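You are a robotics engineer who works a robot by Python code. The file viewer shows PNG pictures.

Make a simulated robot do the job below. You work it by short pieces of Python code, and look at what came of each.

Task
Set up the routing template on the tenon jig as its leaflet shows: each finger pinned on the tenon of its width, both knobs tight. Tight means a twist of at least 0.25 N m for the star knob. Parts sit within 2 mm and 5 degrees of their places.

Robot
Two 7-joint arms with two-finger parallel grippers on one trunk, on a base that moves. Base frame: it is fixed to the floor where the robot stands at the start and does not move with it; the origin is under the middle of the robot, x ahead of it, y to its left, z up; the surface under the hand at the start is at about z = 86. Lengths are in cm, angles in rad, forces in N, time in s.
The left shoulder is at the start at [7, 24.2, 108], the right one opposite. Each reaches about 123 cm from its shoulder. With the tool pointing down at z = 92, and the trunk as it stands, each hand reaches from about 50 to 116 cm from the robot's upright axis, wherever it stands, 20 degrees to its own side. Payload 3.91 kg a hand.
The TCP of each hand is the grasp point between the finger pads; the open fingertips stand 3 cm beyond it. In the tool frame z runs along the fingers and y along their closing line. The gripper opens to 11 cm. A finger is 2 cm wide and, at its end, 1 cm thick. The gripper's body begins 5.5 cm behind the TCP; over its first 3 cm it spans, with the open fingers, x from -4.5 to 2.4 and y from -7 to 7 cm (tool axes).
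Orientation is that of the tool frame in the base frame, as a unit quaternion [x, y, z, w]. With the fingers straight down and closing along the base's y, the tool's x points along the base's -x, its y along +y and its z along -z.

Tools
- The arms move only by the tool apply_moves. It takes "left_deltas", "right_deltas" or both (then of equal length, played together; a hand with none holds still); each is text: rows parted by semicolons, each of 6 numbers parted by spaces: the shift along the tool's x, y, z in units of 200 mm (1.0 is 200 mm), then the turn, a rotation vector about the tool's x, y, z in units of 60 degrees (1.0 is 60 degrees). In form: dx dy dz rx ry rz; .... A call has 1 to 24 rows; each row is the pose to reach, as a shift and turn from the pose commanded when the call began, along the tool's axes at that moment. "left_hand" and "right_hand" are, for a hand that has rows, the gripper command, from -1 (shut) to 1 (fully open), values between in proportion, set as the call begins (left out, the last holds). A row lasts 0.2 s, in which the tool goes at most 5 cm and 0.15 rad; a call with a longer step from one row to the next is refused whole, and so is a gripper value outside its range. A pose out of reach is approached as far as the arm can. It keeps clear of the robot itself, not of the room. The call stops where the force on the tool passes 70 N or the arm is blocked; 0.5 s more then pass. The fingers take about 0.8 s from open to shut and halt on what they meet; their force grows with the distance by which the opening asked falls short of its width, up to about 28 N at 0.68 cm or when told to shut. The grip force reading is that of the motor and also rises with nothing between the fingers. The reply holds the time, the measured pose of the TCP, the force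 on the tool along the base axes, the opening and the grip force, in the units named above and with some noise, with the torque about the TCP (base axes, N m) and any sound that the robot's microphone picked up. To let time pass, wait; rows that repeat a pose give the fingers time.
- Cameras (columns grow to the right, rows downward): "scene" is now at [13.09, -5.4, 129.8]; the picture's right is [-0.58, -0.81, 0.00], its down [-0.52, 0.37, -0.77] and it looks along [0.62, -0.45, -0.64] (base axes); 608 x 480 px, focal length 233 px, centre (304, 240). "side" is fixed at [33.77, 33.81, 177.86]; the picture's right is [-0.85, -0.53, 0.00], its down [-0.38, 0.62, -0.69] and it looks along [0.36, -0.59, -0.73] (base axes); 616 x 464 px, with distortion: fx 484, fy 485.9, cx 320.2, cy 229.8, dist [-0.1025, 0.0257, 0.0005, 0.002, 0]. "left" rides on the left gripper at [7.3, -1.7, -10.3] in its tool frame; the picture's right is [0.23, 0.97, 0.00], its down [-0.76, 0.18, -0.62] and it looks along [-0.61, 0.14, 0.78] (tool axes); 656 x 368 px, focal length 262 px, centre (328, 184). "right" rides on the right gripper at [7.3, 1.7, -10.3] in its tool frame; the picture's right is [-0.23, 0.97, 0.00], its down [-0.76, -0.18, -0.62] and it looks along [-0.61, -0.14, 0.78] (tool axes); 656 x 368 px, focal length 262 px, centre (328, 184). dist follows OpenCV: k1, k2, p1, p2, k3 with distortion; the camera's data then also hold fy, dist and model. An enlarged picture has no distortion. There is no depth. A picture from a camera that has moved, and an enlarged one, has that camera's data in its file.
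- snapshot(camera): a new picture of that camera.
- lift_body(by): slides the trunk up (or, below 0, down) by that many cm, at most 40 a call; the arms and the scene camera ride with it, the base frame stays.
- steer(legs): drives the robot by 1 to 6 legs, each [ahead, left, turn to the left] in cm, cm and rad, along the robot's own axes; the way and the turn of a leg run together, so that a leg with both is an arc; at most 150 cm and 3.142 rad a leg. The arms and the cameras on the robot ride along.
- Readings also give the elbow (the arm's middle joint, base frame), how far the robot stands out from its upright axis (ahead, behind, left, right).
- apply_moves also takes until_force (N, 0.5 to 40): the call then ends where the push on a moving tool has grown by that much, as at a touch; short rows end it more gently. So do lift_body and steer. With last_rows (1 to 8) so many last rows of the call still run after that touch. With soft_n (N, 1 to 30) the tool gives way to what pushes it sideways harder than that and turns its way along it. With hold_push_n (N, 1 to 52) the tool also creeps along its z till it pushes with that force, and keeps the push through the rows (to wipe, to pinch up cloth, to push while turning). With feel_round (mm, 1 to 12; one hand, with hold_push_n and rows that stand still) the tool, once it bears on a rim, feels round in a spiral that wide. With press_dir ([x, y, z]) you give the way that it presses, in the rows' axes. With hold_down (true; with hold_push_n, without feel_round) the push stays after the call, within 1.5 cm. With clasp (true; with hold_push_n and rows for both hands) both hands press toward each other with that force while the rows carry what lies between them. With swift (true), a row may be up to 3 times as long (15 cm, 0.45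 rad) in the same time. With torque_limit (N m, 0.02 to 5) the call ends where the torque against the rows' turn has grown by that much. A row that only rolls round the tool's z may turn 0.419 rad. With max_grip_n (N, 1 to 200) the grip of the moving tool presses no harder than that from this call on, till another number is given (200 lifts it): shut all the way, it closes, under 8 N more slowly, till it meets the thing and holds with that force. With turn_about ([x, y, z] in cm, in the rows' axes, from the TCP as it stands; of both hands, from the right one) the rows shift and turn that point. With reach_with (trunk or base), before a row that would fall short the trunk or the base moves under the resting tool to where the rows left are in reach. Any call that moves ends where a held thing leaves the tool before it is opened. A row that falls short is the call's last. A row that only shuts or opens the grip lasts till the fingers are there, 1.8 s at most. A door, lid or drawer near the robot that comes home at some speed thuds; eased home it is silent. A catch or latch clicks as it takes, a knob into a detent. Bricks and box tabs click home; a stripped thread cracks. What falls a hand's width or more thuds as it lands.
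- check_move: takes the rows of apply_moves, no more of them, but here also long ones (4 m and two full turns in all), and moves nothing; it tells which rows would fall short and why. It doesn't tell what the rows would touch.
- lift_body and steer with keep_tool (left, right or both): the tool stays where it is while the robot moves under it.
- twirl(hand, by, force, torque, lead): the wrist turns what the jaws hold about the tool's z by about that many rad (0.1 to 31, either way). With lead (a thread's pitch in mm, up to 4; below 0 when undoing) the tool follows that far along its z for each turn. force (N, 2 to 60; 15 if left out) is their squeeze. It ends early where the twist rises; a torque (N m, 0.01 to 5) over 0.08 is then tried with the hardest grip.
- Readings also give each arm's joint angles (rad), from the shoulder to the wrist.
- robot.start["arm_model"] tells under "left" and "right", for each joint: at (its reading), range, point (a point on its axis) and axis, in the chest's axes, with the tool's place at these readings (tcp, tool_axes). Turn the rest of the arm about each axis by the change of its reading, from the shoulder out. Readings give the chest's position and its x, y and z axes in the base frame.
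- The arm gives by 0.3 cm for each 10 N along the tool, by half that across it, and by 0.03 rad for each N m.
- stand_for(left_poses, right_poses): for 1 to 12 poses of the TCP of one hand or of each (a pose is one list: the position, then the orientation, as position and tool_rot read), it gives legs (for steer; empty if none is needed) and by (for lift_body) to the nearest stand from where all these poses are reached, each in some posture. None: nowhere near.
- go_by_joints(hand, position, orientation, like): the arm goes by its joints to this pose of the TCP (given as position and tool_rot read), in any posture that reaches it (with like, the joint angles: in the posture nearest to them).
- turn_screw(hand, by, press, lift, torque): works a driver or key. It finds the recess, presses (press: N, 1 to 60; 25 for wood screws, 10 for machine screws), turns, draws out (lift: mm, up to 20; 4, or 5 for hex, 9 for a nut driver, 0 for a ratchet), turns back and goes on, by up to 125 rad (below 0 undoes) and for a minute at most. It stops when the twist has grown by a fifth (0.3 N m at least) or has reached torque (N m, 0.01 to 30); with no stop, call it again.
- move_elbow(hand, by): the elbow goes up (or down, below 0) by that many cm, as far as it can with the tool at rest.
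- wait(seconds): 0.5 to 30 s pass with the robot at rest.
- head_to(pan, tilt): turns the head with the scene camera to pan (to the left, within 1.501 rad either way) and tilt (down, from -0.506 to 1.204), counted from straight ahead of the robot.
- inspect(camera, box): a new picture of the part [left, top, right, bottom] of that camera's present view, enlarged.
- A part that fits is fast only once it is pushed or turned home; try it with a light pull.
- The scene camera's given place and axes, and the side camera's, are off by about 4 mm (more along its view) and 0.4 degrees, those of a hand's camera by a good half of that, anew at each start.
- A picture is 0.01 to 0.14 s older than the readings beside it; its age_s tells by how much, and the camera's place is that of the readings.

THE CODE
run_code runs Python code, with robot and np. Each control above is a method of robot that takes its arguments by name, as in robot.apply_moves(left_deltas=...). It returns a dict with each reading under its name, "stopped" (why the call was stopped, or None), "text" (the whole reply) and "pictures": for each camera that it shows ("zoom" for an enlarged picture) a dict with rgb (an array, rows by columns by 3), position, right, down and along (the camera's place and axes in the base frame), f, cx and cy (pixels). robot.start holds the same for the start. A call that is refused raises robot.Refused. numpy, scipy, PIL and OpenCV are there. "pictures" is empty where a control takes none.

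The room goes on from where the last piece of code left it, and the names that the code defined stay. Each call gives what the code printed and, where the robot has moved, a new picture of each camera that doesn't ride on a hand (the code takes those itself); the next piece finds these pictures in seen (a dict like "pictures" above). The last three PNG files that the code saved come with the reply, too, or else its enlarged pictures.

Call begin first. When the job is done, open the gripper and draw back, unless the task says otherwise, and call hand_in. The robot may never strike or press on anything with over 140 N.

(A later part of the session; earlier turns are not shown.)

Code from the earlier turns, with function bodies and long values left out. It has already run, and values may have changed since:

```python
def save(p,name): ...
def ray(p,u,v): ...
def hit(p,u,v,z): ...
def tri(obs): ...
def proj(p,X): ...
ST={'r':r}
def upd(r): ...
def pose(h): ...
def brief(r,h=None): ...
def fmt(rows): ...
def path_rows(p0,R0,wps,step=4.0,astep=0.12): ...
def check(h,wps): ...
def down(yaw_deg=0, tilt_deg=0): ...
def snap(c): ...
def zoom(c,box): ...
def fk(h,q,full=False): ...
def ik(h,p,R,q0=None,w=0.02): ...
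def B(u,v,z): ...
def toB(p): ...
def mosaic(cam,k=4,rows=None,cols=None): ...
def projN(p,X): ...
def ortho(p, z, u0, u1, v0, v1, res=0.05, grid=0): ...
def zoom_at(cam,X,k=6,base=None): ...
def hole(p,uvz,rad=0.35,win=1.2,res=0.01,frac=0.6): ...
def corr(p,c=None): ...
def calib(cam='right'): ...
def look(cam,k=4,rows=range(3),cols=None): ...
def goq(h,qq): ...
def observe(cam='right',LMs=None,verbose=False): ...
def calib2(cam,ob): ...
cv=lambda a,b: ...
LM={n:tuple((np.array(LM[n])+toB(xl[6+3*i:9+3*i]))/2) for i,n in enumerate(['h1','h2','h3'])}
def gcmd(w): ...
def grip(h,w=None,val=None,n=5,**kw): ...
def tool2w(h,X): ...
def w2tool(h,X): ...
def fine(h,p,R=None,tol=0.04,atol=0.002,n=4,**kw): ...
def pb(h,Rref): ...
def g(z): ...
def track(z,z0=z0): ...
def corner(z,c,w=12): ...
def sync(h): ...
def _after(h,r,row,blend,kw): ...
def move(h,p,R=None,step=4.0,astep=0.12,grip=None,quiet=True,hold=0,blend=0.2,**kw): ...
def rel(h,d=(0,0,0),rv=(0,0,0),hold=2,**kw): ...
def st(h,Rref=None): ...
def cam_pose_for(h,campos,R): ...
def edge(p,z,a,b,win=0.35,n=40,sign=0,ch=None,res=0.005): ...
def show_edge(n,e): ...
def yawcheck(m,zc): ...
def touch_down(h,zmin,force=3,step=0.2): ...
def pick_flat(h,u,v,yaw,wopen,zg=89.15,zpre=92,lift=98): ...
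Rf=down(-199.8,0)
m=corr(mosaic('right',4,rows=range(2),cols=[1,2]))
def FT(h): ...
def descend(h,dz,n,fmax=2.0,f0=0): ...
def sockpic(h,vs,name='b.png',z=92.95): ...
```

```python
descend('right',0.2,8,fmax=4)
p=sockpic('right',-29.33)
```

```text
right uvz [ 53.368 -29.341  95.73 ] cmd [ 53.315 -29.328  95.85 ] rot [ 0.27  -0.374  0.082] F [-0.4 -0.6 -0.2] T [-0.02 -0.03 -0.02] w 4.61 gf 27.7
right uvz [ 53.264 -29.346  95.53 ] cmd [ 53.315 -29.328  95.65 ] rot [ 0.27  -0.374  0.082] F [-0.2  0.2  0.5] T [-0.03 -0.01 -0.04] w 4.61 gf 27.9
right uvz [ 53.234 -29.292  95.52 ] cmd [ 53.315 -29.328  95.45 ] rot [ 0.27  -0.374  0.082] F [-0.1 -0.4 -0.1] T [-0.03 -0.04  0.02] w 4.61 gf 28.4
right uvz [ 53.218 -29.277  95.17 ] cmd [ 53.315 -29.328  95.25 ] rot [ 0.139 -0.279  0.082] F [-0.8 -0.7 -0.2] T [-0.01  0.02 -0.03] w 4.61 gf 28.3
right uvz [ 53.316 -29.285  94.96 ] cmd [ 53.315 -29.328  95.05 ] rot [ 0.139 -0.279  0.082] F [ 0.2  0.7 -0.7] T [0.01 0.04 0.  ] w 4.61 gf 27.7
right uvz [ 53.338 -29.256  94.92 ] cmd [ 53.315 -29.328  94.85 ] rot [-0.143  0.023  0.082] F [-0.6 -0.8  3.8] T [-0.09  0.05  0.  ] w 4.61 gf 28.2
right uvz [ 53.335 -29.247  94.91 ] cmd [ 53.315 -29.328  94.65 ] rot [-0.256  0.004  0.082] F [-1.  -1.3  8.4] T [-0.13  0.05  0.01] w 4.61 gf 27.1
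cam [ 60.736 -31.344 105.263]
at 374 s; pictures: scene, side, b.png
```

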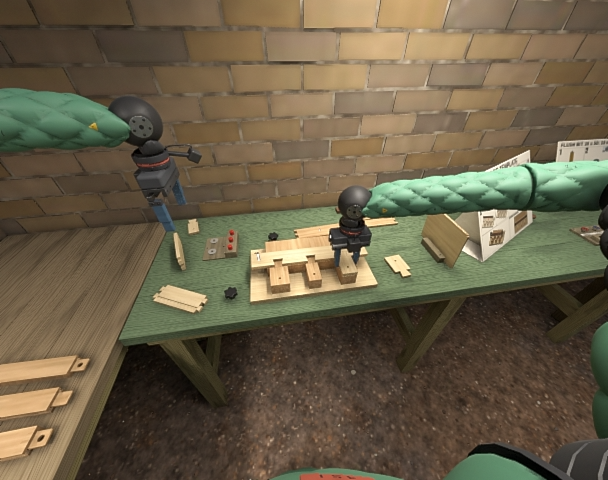

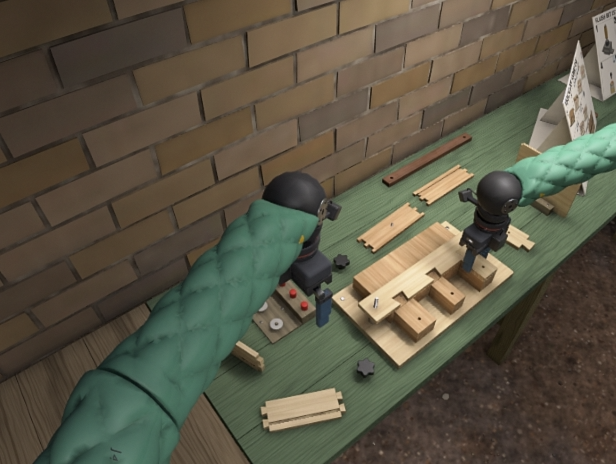

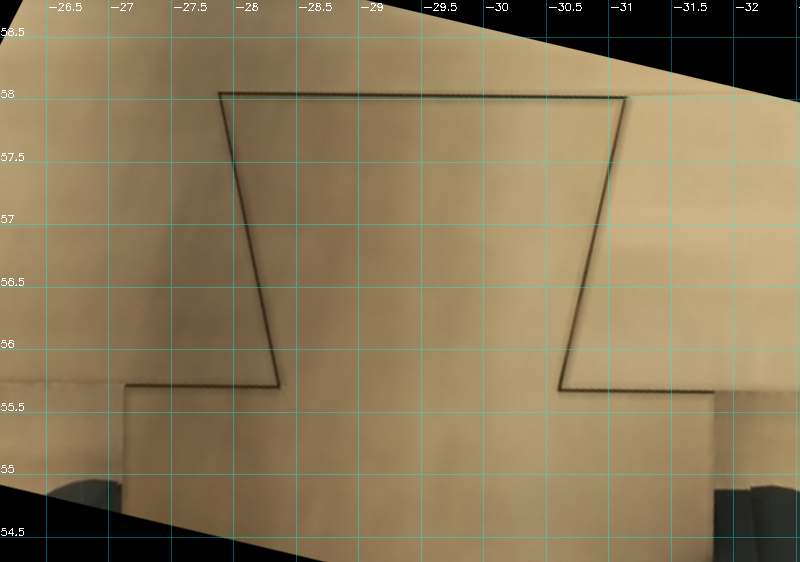

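```python
rel('right',(0,0,0.25));grip('right',w=6.2);rel('right',(0,0,2),step=0.6)
move('right',B(53.4,-29.4,104),Rf,step=2.5)
move('right',B(54,-42,106),down(-110,0))
move('right',B(53.6,-47,106),down(-13.45,0))
pick_flat('right',53.6,-49.09,-13.45,7.2)
z=zoom_at('right',tool2w('right',[1.5,0,2]),k=2);save(z,'b.png')
```

```text
right uvz [ 53.578 -49.101  91.99 ] cmd [ 53.596 -49.092  91.998] rot [-0.139 -0.219  0.099] F [-0.5  0.3  0.2] T [0.01 0.03 0.02] w 7.19 gf 0.1
touch right uvz [ 53.58  -49.047  89.05 ] cmd [ 53.596 -49.092  89.05 ] rot [0.035 0.055 0.213] F [-0.7  0.4  0.6] T [-0.02  0.02  0.03] w 7.19 gf 0.1
right uvz [ 53.617 -48.971  89.25 ] cmd [ 53.6  -49.09  89.22] rot [-0.112 -0.025  0.238] F [-0.3  1.4  2.3] T [-0.03 -0.09  0.02] w 5.49 gf 27.8
right uvz [ 53.738 -49.014  98.08 ] cmd [ 53.628 -49.075  98.016] rot [-0.109  0.07   0.19 ] F [0.1 0.3 0. ] T [-0.02 -0.01 -0.01] w 5.49 gf 28.4
at 398 s; pictures: scene, side, b.png
```

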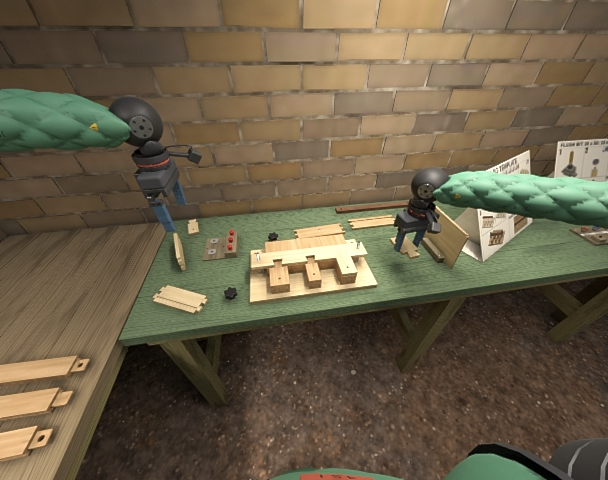

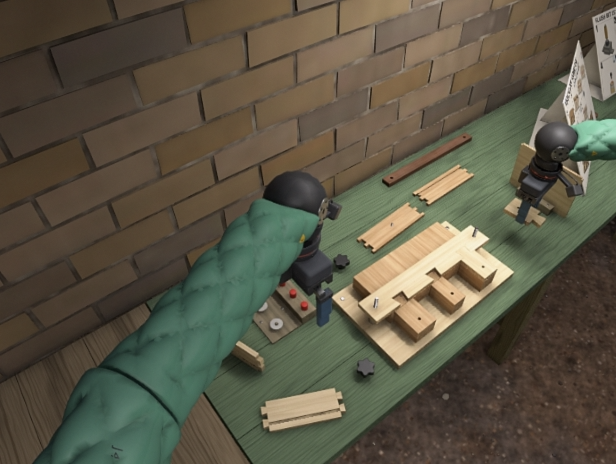

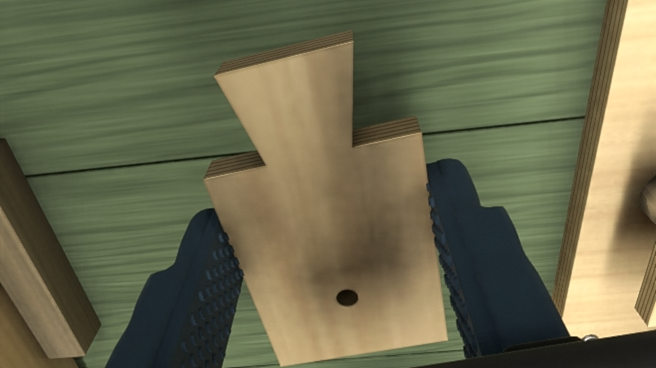

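```python
move('left',B(62,26,116),down(40,0))
move('right',B(53.6,-44,104),down(-30,0),step=3)
move('right',B(53.6,-25,104),down(-115,0),step=3)
move('right',B(53.5,-8.6,102),Rf,step=3)
move('right',B(53.5,-8.58,96.55),Rf,step=1.2,hold=3)
upd(robot.wait(seconds=0.5));st('right',Rf)
p=sockpic('right',-8.55)
```

```text
right uvz [53.695 -8.632 96.54 ] cmd [53.537 -8.589 96.548] rot [-0.132  0.095  0.235] F [-0.4 -1.1 -0.4] T [-0.01 -0.03  0.02] w 5.49 gf 27.9
cam [ 60.953 -10.62  106.873]
at 411 s; pictures: scene, side, b.png
```

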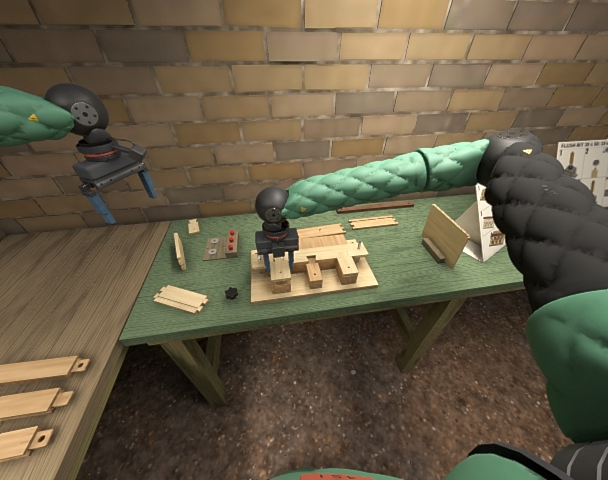

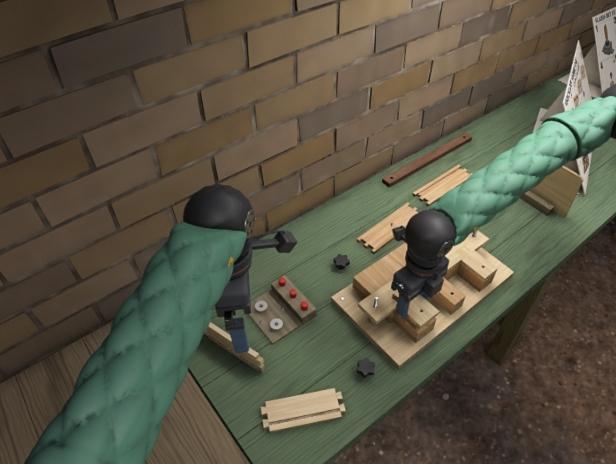

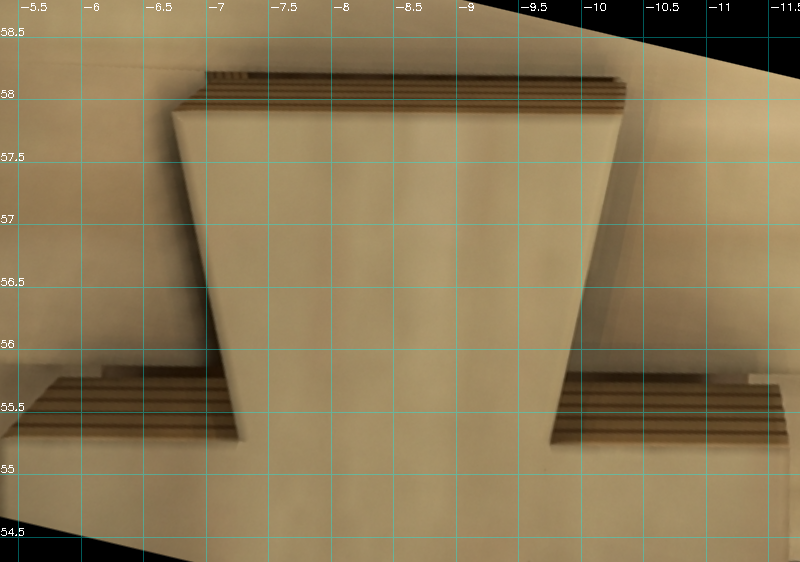

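```python
rel('right',(-0.07,0.11,-0.2),hold=4);st('right')
p=sockpic('right',-8.55,'a.png')
descend('right',0.13,4)
p=sockpic('right',-8.55)
```

```text
right uvz [53.573 -8.462 96.28 ] cmd [53.467 -8.479 96.348] rot [-0.105  0.076  0.188] F [-0.1 -0.9  0.3] T [0.03 0.02 0.02] w 5.49 gf 28.5
cam [ 60.825 -10.283 106.683]
right uvz [53.529 -8.488 96.24 ] cmd [53.467 -8.479 96.218] rot [-0.105  0.076  0.188] F [-0.1  0.1  0.4] T [0.03 0.   0.01] w 5.49 gf 28.6
right uvz [53.52  -8.492 96.2  ] cmd [53.467 -8.479 96.088] rot [-0.105  0.076  0.169] F [ 0.5 -0.7  0.7] T [-0.04 -0.01 -0.06] w 5.49 gf 27.9
right uvz [53.385 -8.591 95.93 ] cmd [53.467 -8.479 95.958] rot [-0.105  0.076  0.188] F [ 0.8  0.4 -0.1] T [0.01 0.03 0.02] w 5.49 gf 27.5
right uvz [53.385 -8.591 95.88 ] cmd [53.467 -8.479 95.828] rot [-0.105  0.076  0.188] F [ 0.4 -0.4  0.3] T [0.   0.02 0.01] w 5.49 gf 27.9
cam [ 60.767 -10.42  106.223]
at 417 s; pictures: scene, side, a.png, b.png
```

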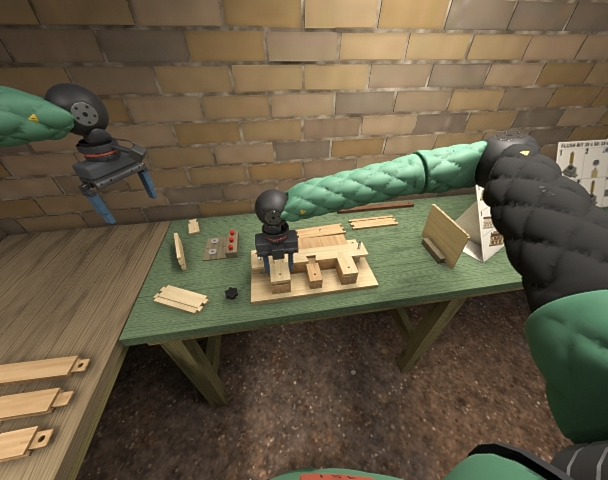

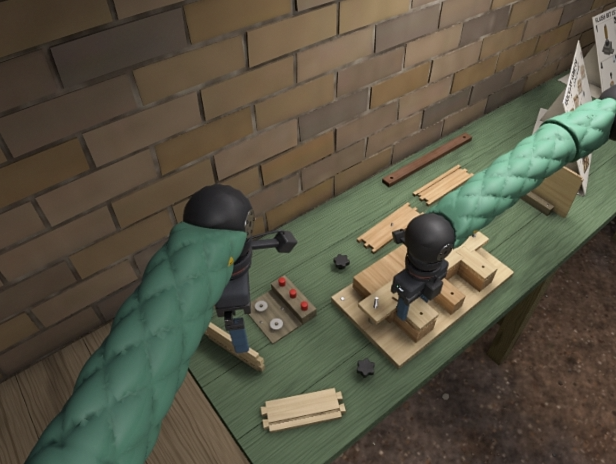

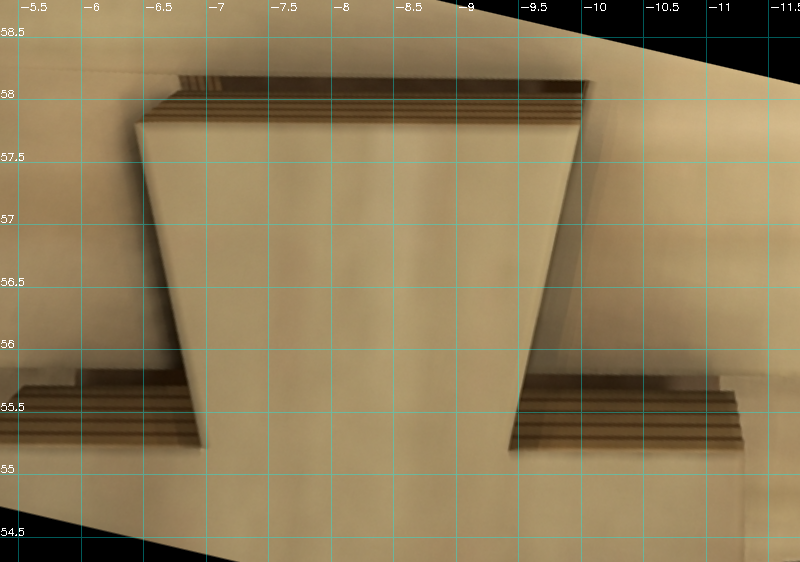

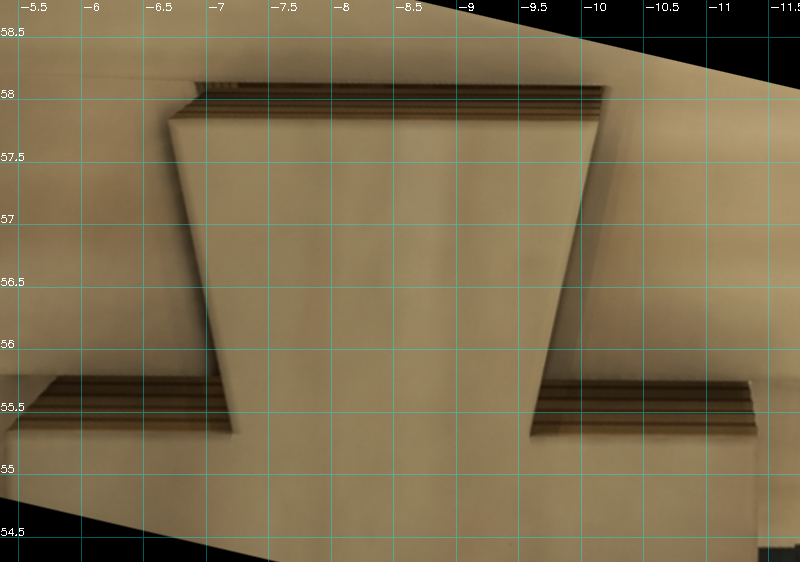

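```python
descend('right',0.2,8,fmax=5)
p=sockpic('right',-8.55)
z=pose('right')[0][2]
if z<95.1:
    rel('right',(0,0,0.25));grip('right',w=7.0);rel('right',(0,0,2),step=0.6)
    move('right',B(53.4,-9,105),Rf,step=2.5)
    move('right',B(55,-45,116),down(-140,0))
    move('left',B(78,23,112),down(-6,0))
    move('left',B(85,23,103),down(-6,0),hold=2)
    m=look('left',rows=range(2),cols=[1,2])
    save(ortho(m,87.2,78,96,14,32,0.025,1),'a.png')
```

```text
right uvz [53.513 -8.441 95.74 ] cmd [53.467 -8.479 95.628] rot [-0.105  0.076  0.188] F [ 0.7 -1.1 -0.6] T [-0.03 -0.03 -0.03] w 5.49 gf 27.7
right uvz [53.383 -8.465 95.55 ] cmd [53.467 -8.479 95.428] rot [-0.105  0.076  0.188] F [-0.2 -0.3 -0.8] T [ 0.02  0.01 -0.02] w 5.49 gf 28.2
right uvz [53.46  -8.502 95.25 ] cmd [53.467 -8.479 95.228] rot [-0.105  0.076  0.188] F [ 0.3 -0.1 -0.8] T [-0.04 -0.04  0.  ] w 5.49 gf 28.1
right uvz [53.49  -8.438 95.07 ] cmd [53.467 -8.479 95.028] rot [0.008 0.094 0.056] F [ 1.7 -1.7 -0.7] T [-0.03 -0.03 -0.09] w 5.49 gf 27.7
right uvz [53.494 -8.448 95.06 ] cmd [53.467 -8.479 94.828] rot [ 0.026 -0.019  0.169] F [-0.4 -2.   2.7] T [ 0.05 -0.02 -0.06] w 5.49 gf 28.5
right uvz [53.494 -8.448 95.05 ] cmd [53.467 -8.479 94.628] rot [ 0.139 -0.     0.169] F [-0.8 -2.5 10.9] T [ 0.02  0.05 -0.02] w 5.49 gf 27.7
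cam [ 60.746 -10.331 105.373]
at 436 s; pictures: scene, side, b.png, a.png
```

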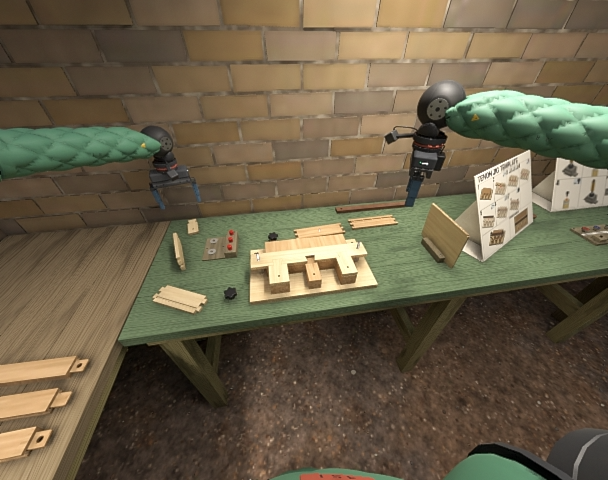

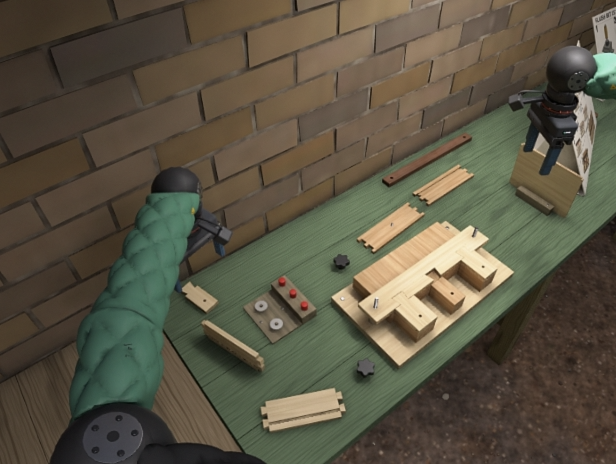

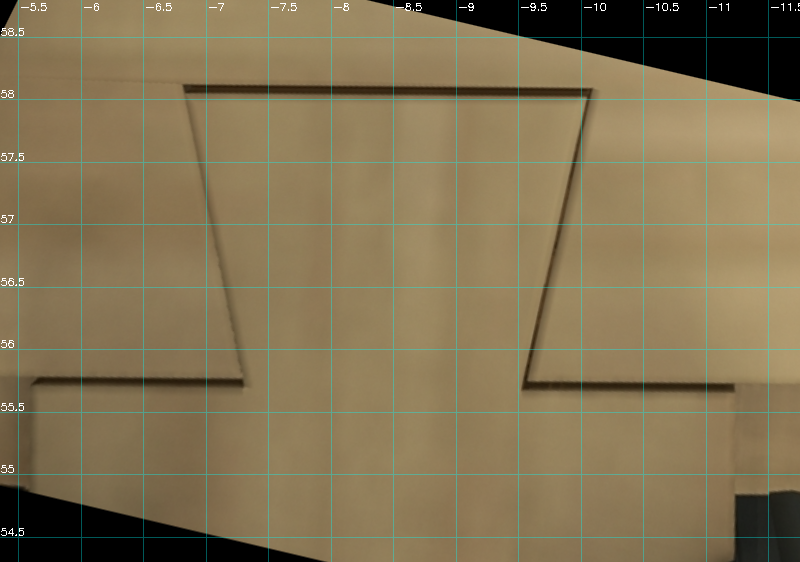

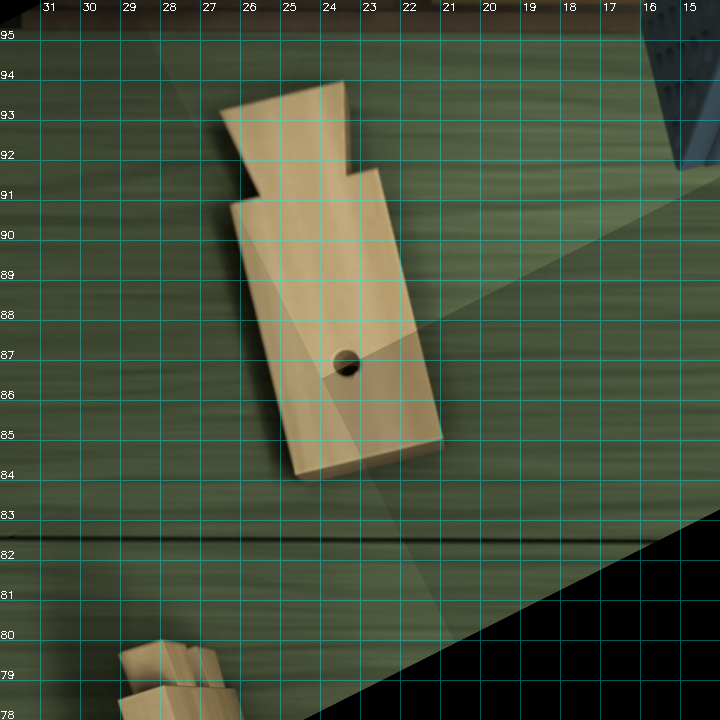

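```python
ok=pick_flat('left',87.46,23.47,-5.64,5.6)
if ok:
    Rl=down(-19.8,0)
    move('left',B(80,17,101),Rl,step=3)
    move('left',B(60,9,100),Rl,step=3)
    move('left',B(60,9,90.5),Rl,step=2,hold=2)
    touch_down('left',88.5,force=3)
    grip('left',w=5.4);st('left')
    rel('left',(0,0,2),step=0.7);move('left',B(60,9,104),Rl,step=3)
    move('left',B(62,30,116),Rl)
    move('right',B(60,-5,112),down(-170,0))
    move('right',B(62,9,103),Rf,hold=2)
    m=look('right',rows=range(2),cols=[1,2])
    save(ortho(m,87.2,53,70,0,18,0.025,1),'a.png')
```

```text
left uvz [87.379 23.63  91.93 ] cmd [87.444 23.502 91.986] rot [-0.114  0.062 -0.072] F [-0.  -1.2 -0.2] T [-0.03 -0.   -0.04] w 5.54 gf 0.2
touch left uvz [87.382 23.378 89.14 ] cmd [87.444 23.502 89.14 ] rot [ 0.028 -0.016  0.042] F [-1.6  0.3  0.8] T [0.03 0.04 0.03] w 5.54 gf 0.0
left uvz [87.411 23.387 89.18 ] cmd [87.46 23.47 89.31] rot [-0.032  0.11   0.024] F [-0.3  0.4  1. ] T [-0.02  0.02  0.04] w 3.71 gf 27.9
left uvz [87.348 23.387 97.98 ] cmd [87.438 23.453 97.996] rot [-0.026  0.088  0.019] F [-0.1  1.  -0.6] T [ 0.03 -0.01  0.03] w 3.71 gf 28.1
touch left uvz [59.897  8.924 89.14 ] cmd [59.938  8.988 89.14 ] rot [ 0.09   0.015 -0.008] F [0.1 0.4 0.2] T [-0.01 -0.03  0.  ] w 3.71 gf 28.1
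left uvz [59.901  8.852 89.08 ] cmd [59.938  8.988 89.14 ] rot [ 0.185  0.146 -0.008] F [-0.5 -0.8  0. ] T [ 0.02 -0.03  0.01] w 5.44 gf 0.1
at 468 s; pictures: scene, side, a.png
```

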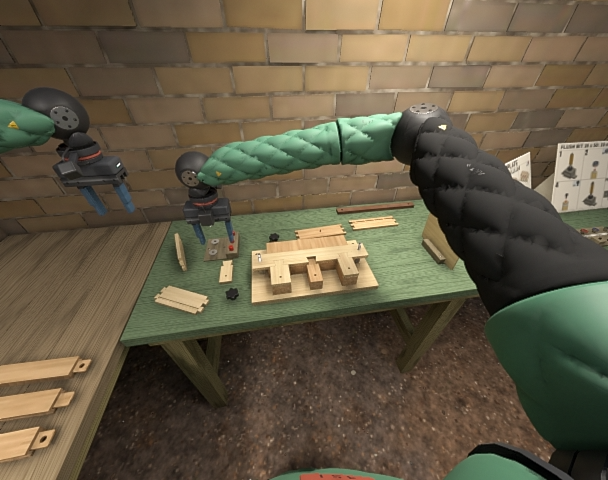

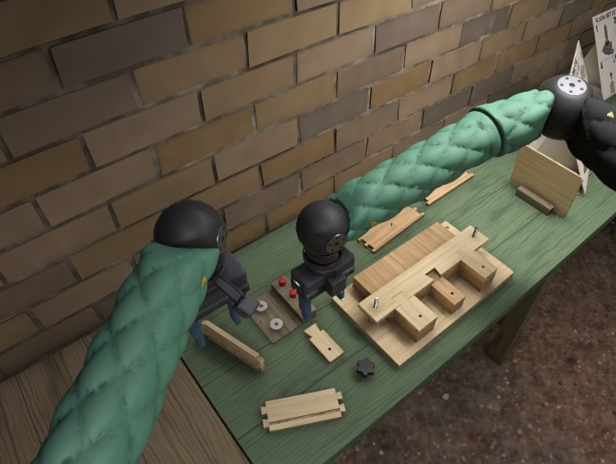

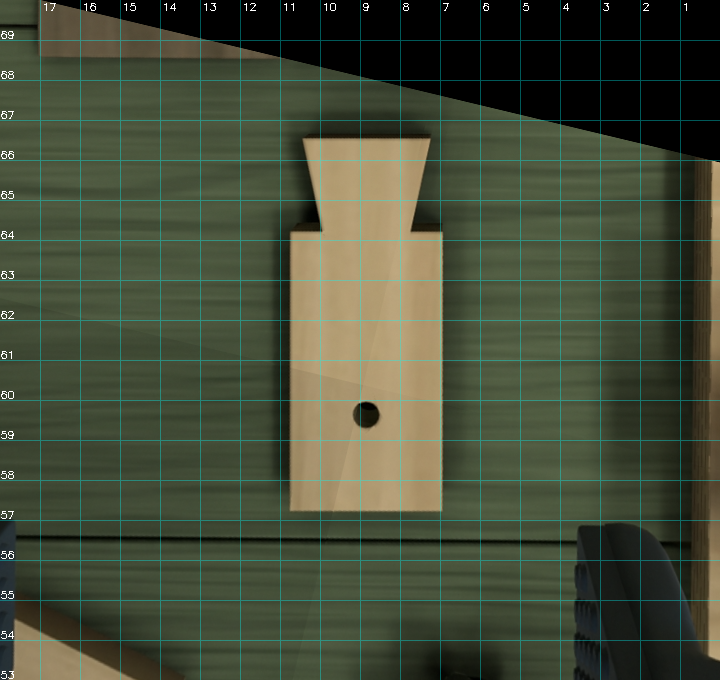

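```python
ok=pick_flat('right',62.0,8.92,-199.2,5.5,lift=102)
if ok:
    move('right',B(53.42,-18.95,102),Rf,step=3)
    move('right',B(53.42,-18.92,96.55),Rf,step=1.2,hold=3)
    upd(robot.wait(seconds=0.5));st('right',Rf)
    p=sockpic('right',-18.9)
```

```text
right uvz [62.136  8.91  92.07 ] cmd [62.027  8.918 92.014] rot [ 0.196 -0.06  -0.202] F [-0.4 -0.9 -0.4] T [-0.01  0.01 -0.02] w 5.49 gf 0.1
touch right uvz [62.173  8.986 88.93 ] cmd [62.027  8.918 88.93 ] rot [ 0.196 -0.06  -0.202] F [-0.2  0.5  0.4] T [-0.03 -0.02  0.  ] w 5.49 gf 0.0
right uvz [61.943  8.949 89.1  ] cmd [62.    8.92 89.1 ] rot [-0.019  0.113 -0.252] F [-0.1  0.3  0.4] T [-0.01  0.04 -0.03] w 3.69 gf 28.2
right uvz [ 62.026   8.83  102.09 ] cmd [ 62.005   8.902 102.018] rot [-0.015  0.09  -0.202] F [-0.4  0.4  0. ] T [-0.03  0.03  0.01] w 3.69 gf 28.6
right uvz [ 53.648 -19.078  96.56 ] cmd [ 53.461 -18.951  96.552] rot [ 0.     0.    -0.123] F [ 0.2 -0.3  0. ] T [-0.03 -0.01  0.03] w 3.69 gf 28.5
cam [ 60.745 -20.973 106.902]
at 485 s; pictures: scene, side, b.png
```

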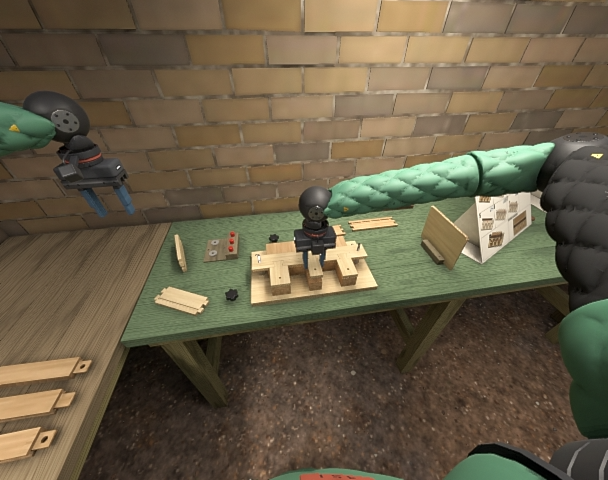

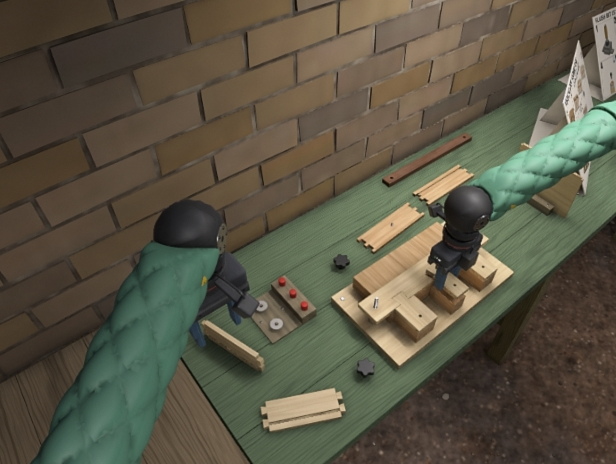

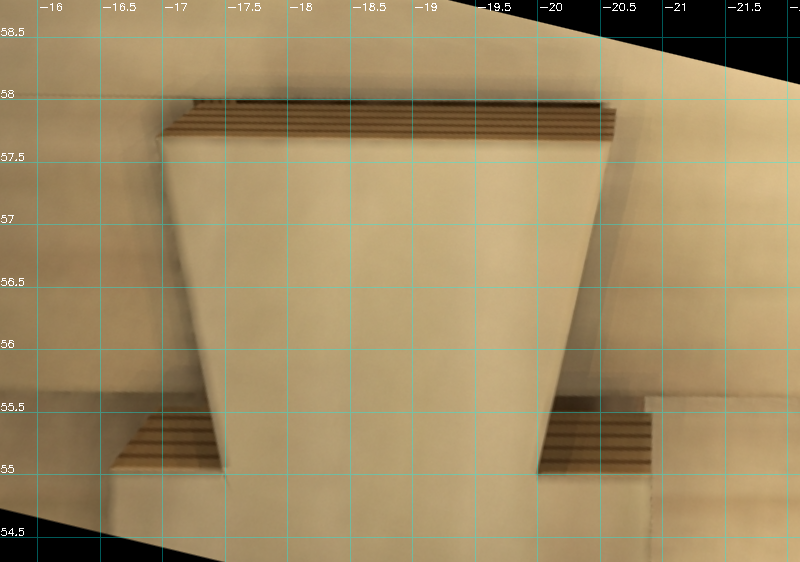

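```python
rel('right',(-0.05,0.09,-0.2),hold=4);st('right')
p=sockpic('right',-18.9,'a.png')
descend('right',0.13,4)
p=sockpic('right',-18.9)
```

```text
right uvz [ 53.478 -18.862  96.33 ] cmd [ 53.411 -18.861  96.352] rot [-0.     0.    -0.098] F [-0.2 -0.2  0.1] T [ 0.02 -0.02  0.  ] w 3.69 gf 28.1
cam [ 60.699 -20.81  106.632]
right uvz [ 53.377 -18.908  96.23 ] cmd [ 53.411 -18.861  96.222] rot [-0.     0.    -0.098] F [ 0.3 -0.5  0.3] T [-0.01 -0.   -0.01] w 3.69 gf 28.1
right uvz [ 53.289 -18.928  96.07 ] cmd [ 53.411 -18.861  96.092] rot [-0.     0.    -0.098] F [ 0.8  0.1 -0.2] T [ 0.02  0.02 -0.02] w 3.69 gf 28.0
right uvz [ 53.347 -18.76   96.1  ] cmd [ 53.411 -18.861  95.962] rot [-0.     0.    -0.098] F [-0.8  0.8  0.2] T [ 0.01  0.   -0.02] w 3.69 gf 28.4
right uvz [ 53.286 -18.95   95.82 ] cmd [ 53.411 -18.861  95.832] rot [-0.     0.    -0.098] F [ 0.2 -0.  -0.6] T [ 0.   -0.01  0.02] w 3.69 gf 28.3
cam [ 60.691 -20.908 106.372]
at 490 s; pictures: scene, side, a.png, b.png
```

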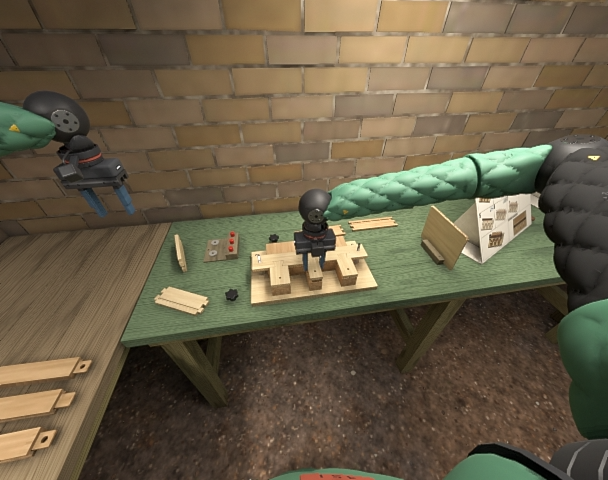

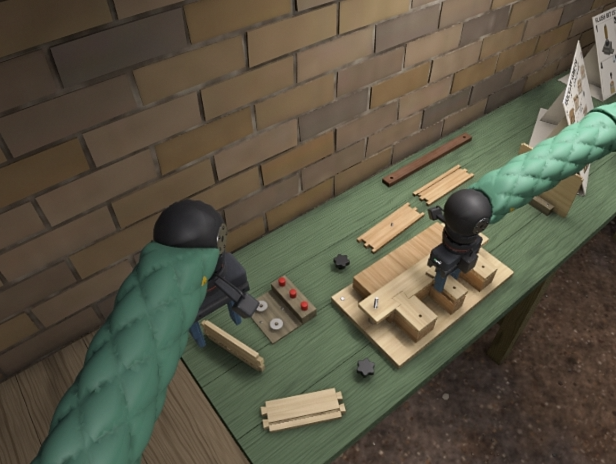

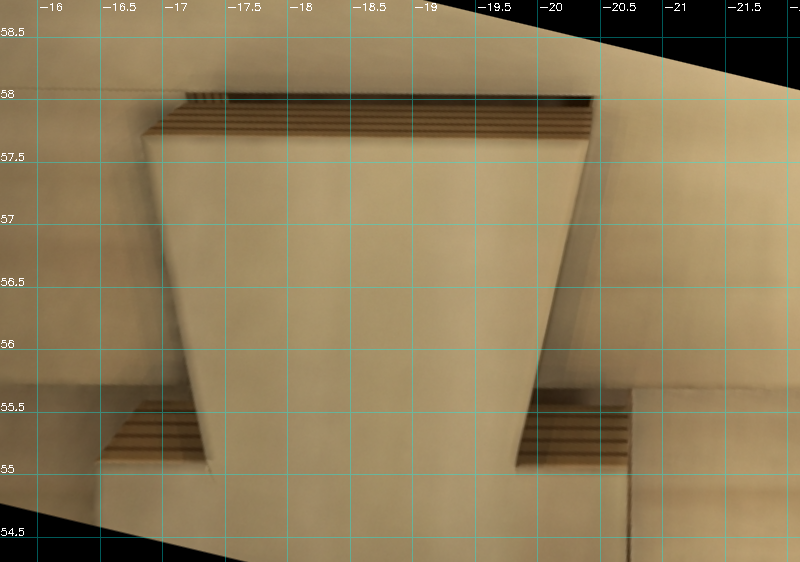

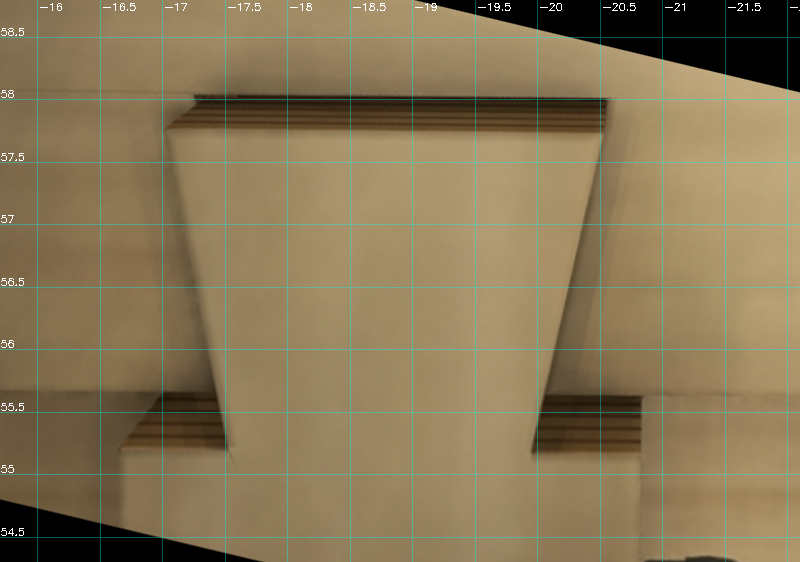

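```python
descend('right',0.2,8,fmax=5)
z=pose('right')[0][2]
if z<95.1:
    rel('right',(0,0,0.25));grip('right',w=5.3);rel('right',(0,0,2),step=0.6)
    move('right',B(53.4,-19,104),Rf,step=2.5)
    ims=[];Rt=down(-199.8,-15)
    for n in ['h3','h2','h1']:
        u,v,_=LM[n];tp=cam_pose_for('right',B(u,v+0.15,114),Rt)
        move('right',tp,Rt,grip=1,hold=3);upd(robot.wait(seconds=0.5))
        p=corr(zoom_at('right',B(u,v,93),k=6));print(n,toB(p['position']),hole(p,(u,v,92.97)))
        ims.append(ortho(p,92.97,u-1,u+1,v-1,v+1,0.006))
    save(np.hstack(ims[::-1]),'a.png')
```

```text
right uvz [ 53.381 -18.949  95.76 ] cmd [ 53.411 -18.861  95.632] rot [-0.     0.    -0.098] F [-0.4 -1.  -0.6] T [ 0.01 -0.01  0.01] w 3.69 gf 28.2
right uvz [ 53.437 -18.897  95.47 ] cmd [ 53.411 -18.861  95.432] rot [-0.     0.    -0.098] F [ 0.6 -0.3 -0.3] T [-0.03  0.02  0.  ] w 3.69 gf 27.7
right uvz [ 53.324 -18.937  95.25 ] cmd [ 53.411 -18.861  95.232] rot [-0.     0.    -0.098] F [-0.5  1.  -0.1] T [ 0.03 -0.01 -0.04] w 3.69 gf 28.2
right uvz [ 53.308 -18.921  95.02 ] cmd [ 53.411 -18.861  95.032] rot [-0.     0.    -0.098] F [-0.8  0.1  0.3] T [-0.01 -0.01  0.02] w 3.69 gf 27.8
right uvz [ 53.424 -18.828  94.87 ] cmd [ 53.411 -18.861  94.832] rot [-0.     0.    -0.211] F [ 0.4 -1.4  1.2] T [ 0.02 -0.02 -0.03] w 3.69 gf 27.9
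right uvz [ 53.446 -18.863  94.87 ] cmd [ 53.411 -18.861  94.632] rot [-0.     0.    -0.098] F [ 0.6 -1.8  5.6] T [-0.    0.01  0.02] w 3.69 gf 28.1
h3 [ 51.02  -29.497 113.927] (array([ 50.965, -29.353,  92.97 ]), (0.6603711700439453, 0.6634419250488282))
h2 [ 50.928 -18.802 114.037] (array([ 51.152, -18.777,  92.97 ]), (0.6506565856933594, 0.6618109893798828))
h1 [ 50.87   -8.509 114.218] (array([51.171, -8.49 , 92.97 ]), (0.6521303558349609, 0.6567942047119141))
at 508 s; pictures: scene, side, a.png
```

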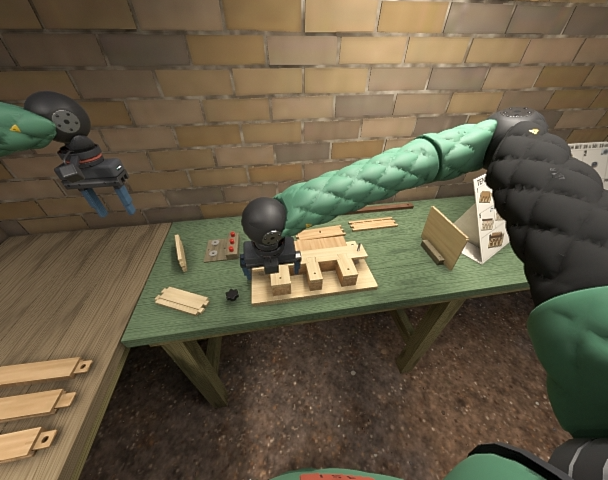

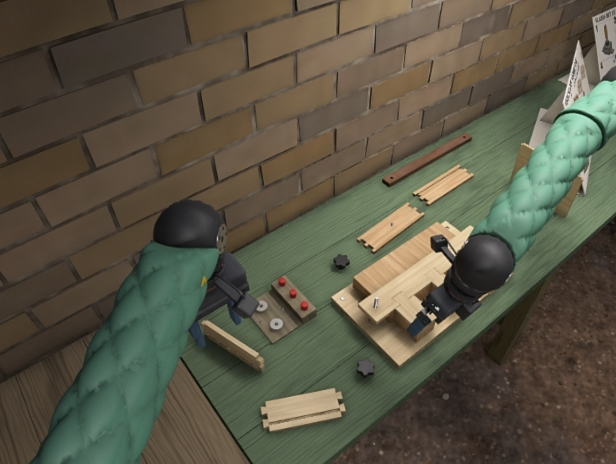

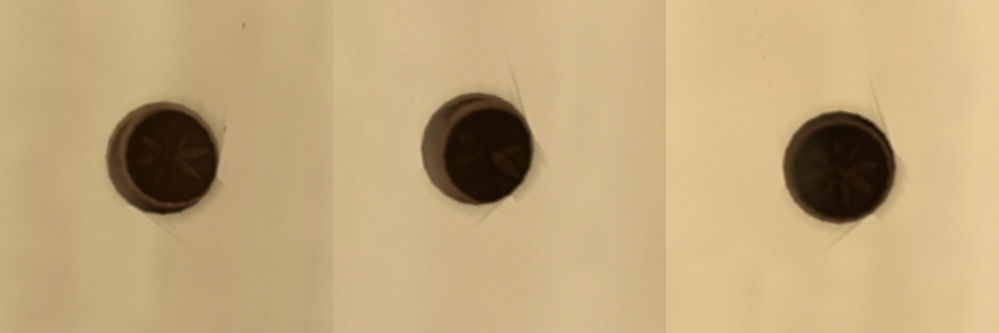

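```python
move('left',B(58,38,118),down(-19.8,0))
move('right',B(60,0,108),Rf)
move('right',B(75,10,103),Rf,hold=2)
mP=look('right',rows=range(2),cols=[1,2])
move('right',B(75,8,105),down(-110,0))
move('right',B(73,9,103),down(-19.8,0),hold=2)
mQ=look('right',rows=range(2),cols=[1,2])
save(mP['rgb'][:736,656:1968],'a.png');save(mQ['rgb'][:736,656:1968],'b.png')
```

```text
at 520 s; pictures: scene, side, a.png, b.png
```

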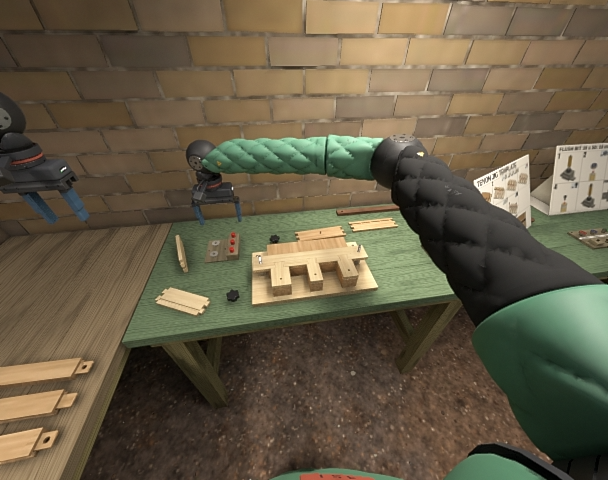

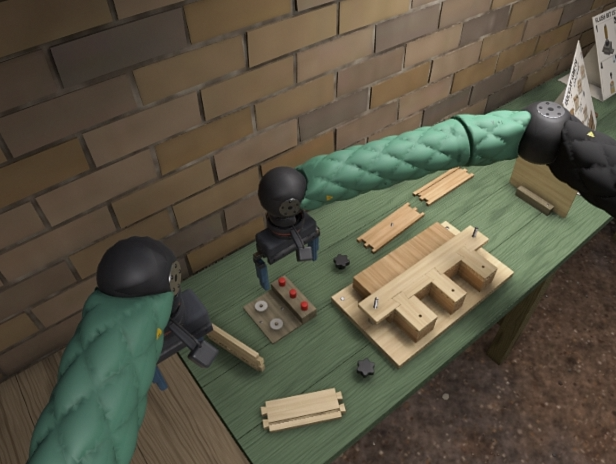

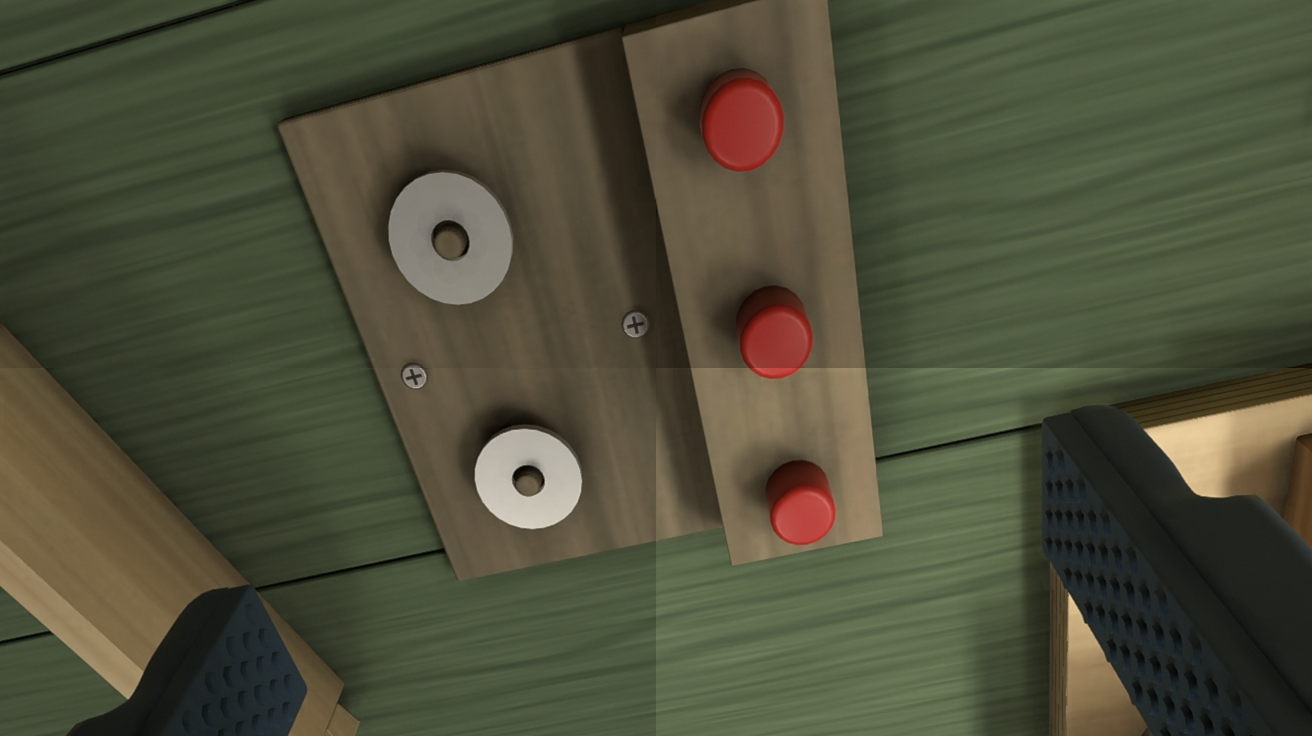

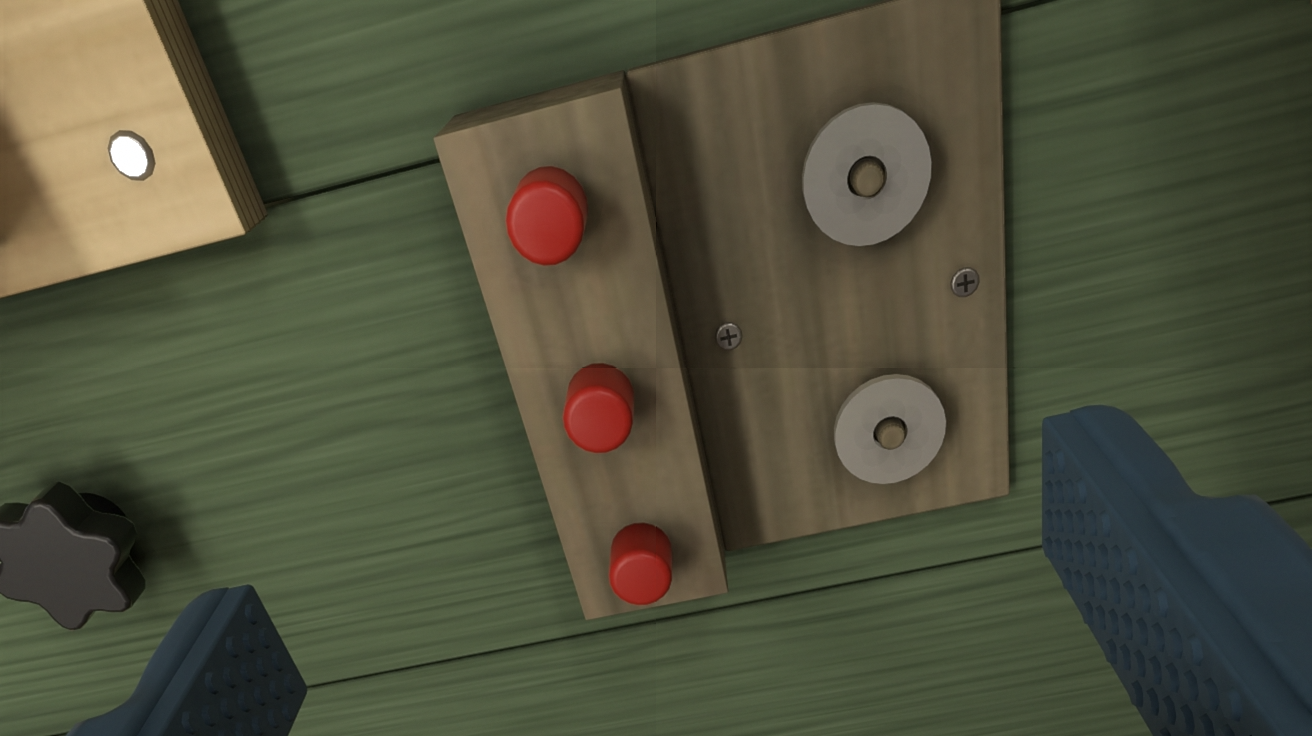

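```python
c2=lambda a:(a[0]+656,a[1])
PT={}
for n,a,b in [('pin_far',(742.5,124),(640.5,574)),('pin_mid',(776,341),(598.5,416)),('pin_near',(803,514),(546,221)),('blk1',(623,38),(727,593)),('blk2',(733,565),(622,88)),('blk3',(882,535),(434,137)),
  ('wash_far',(451,240),(890,432)),('wash_near',(528.5,479),(867,177)),('peg_far',(450,241),(890,434)),('peg_near',(528,482),(867,179)),('scr1',(414,376),(965,282)),('scr2',(636,324),(729,336)),('plate',(279,125),(1009,494))]:
    X,e=tri([(mP,*c2(a)),(mQ,*c2(b))]);PT[n]=toB(X);print(n,toB(X),np.round(e,3))
save(ortho(mP,PT['pin_mid'][2],67,82,4,18,0.02,1),'a.png');save(ortho(mQ,PT['wash_far'][2],67,82,4,18,0.02,1),'b.png')
save(zoom_at('scene',B(74,11,88),k=6),'c.png')
```

```text
pin_far [78.677  7.296 90.08 ] [0.046 0.046]
pin_mid [74.454  7.347 90.082] [0.051 0.051]
pin_near [70.248  7.391 90.11 ] [0.055 0.055]
blk1 [80.463  9.243 88.864] [0.045 0.045]
blk2 [68.511  9.383 88.76 ] [0.073 0.073]
blk3 [68.462  5.428 88.742] [0.041 0.041]
wash_far [77.547 14.105 87.517] [0.061 0.061]
wash_near [71.548 14.179 87.472] [0.055 0.055]
peg_far [77.552 14.097 87.628] [0.05 0.05]
peg_near [71.548 14.162 87.658] [0.043 0.043]
scr1 [74.566 16.345 86.657] [0.054 0.054]
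scr2 [74.507 10.539 86.67 ] [0.066 0.066]
plate [80.509 17.224 86.593] [0.083 0.083]
at 520 s; pictures: a.png, b.png, c.png
```

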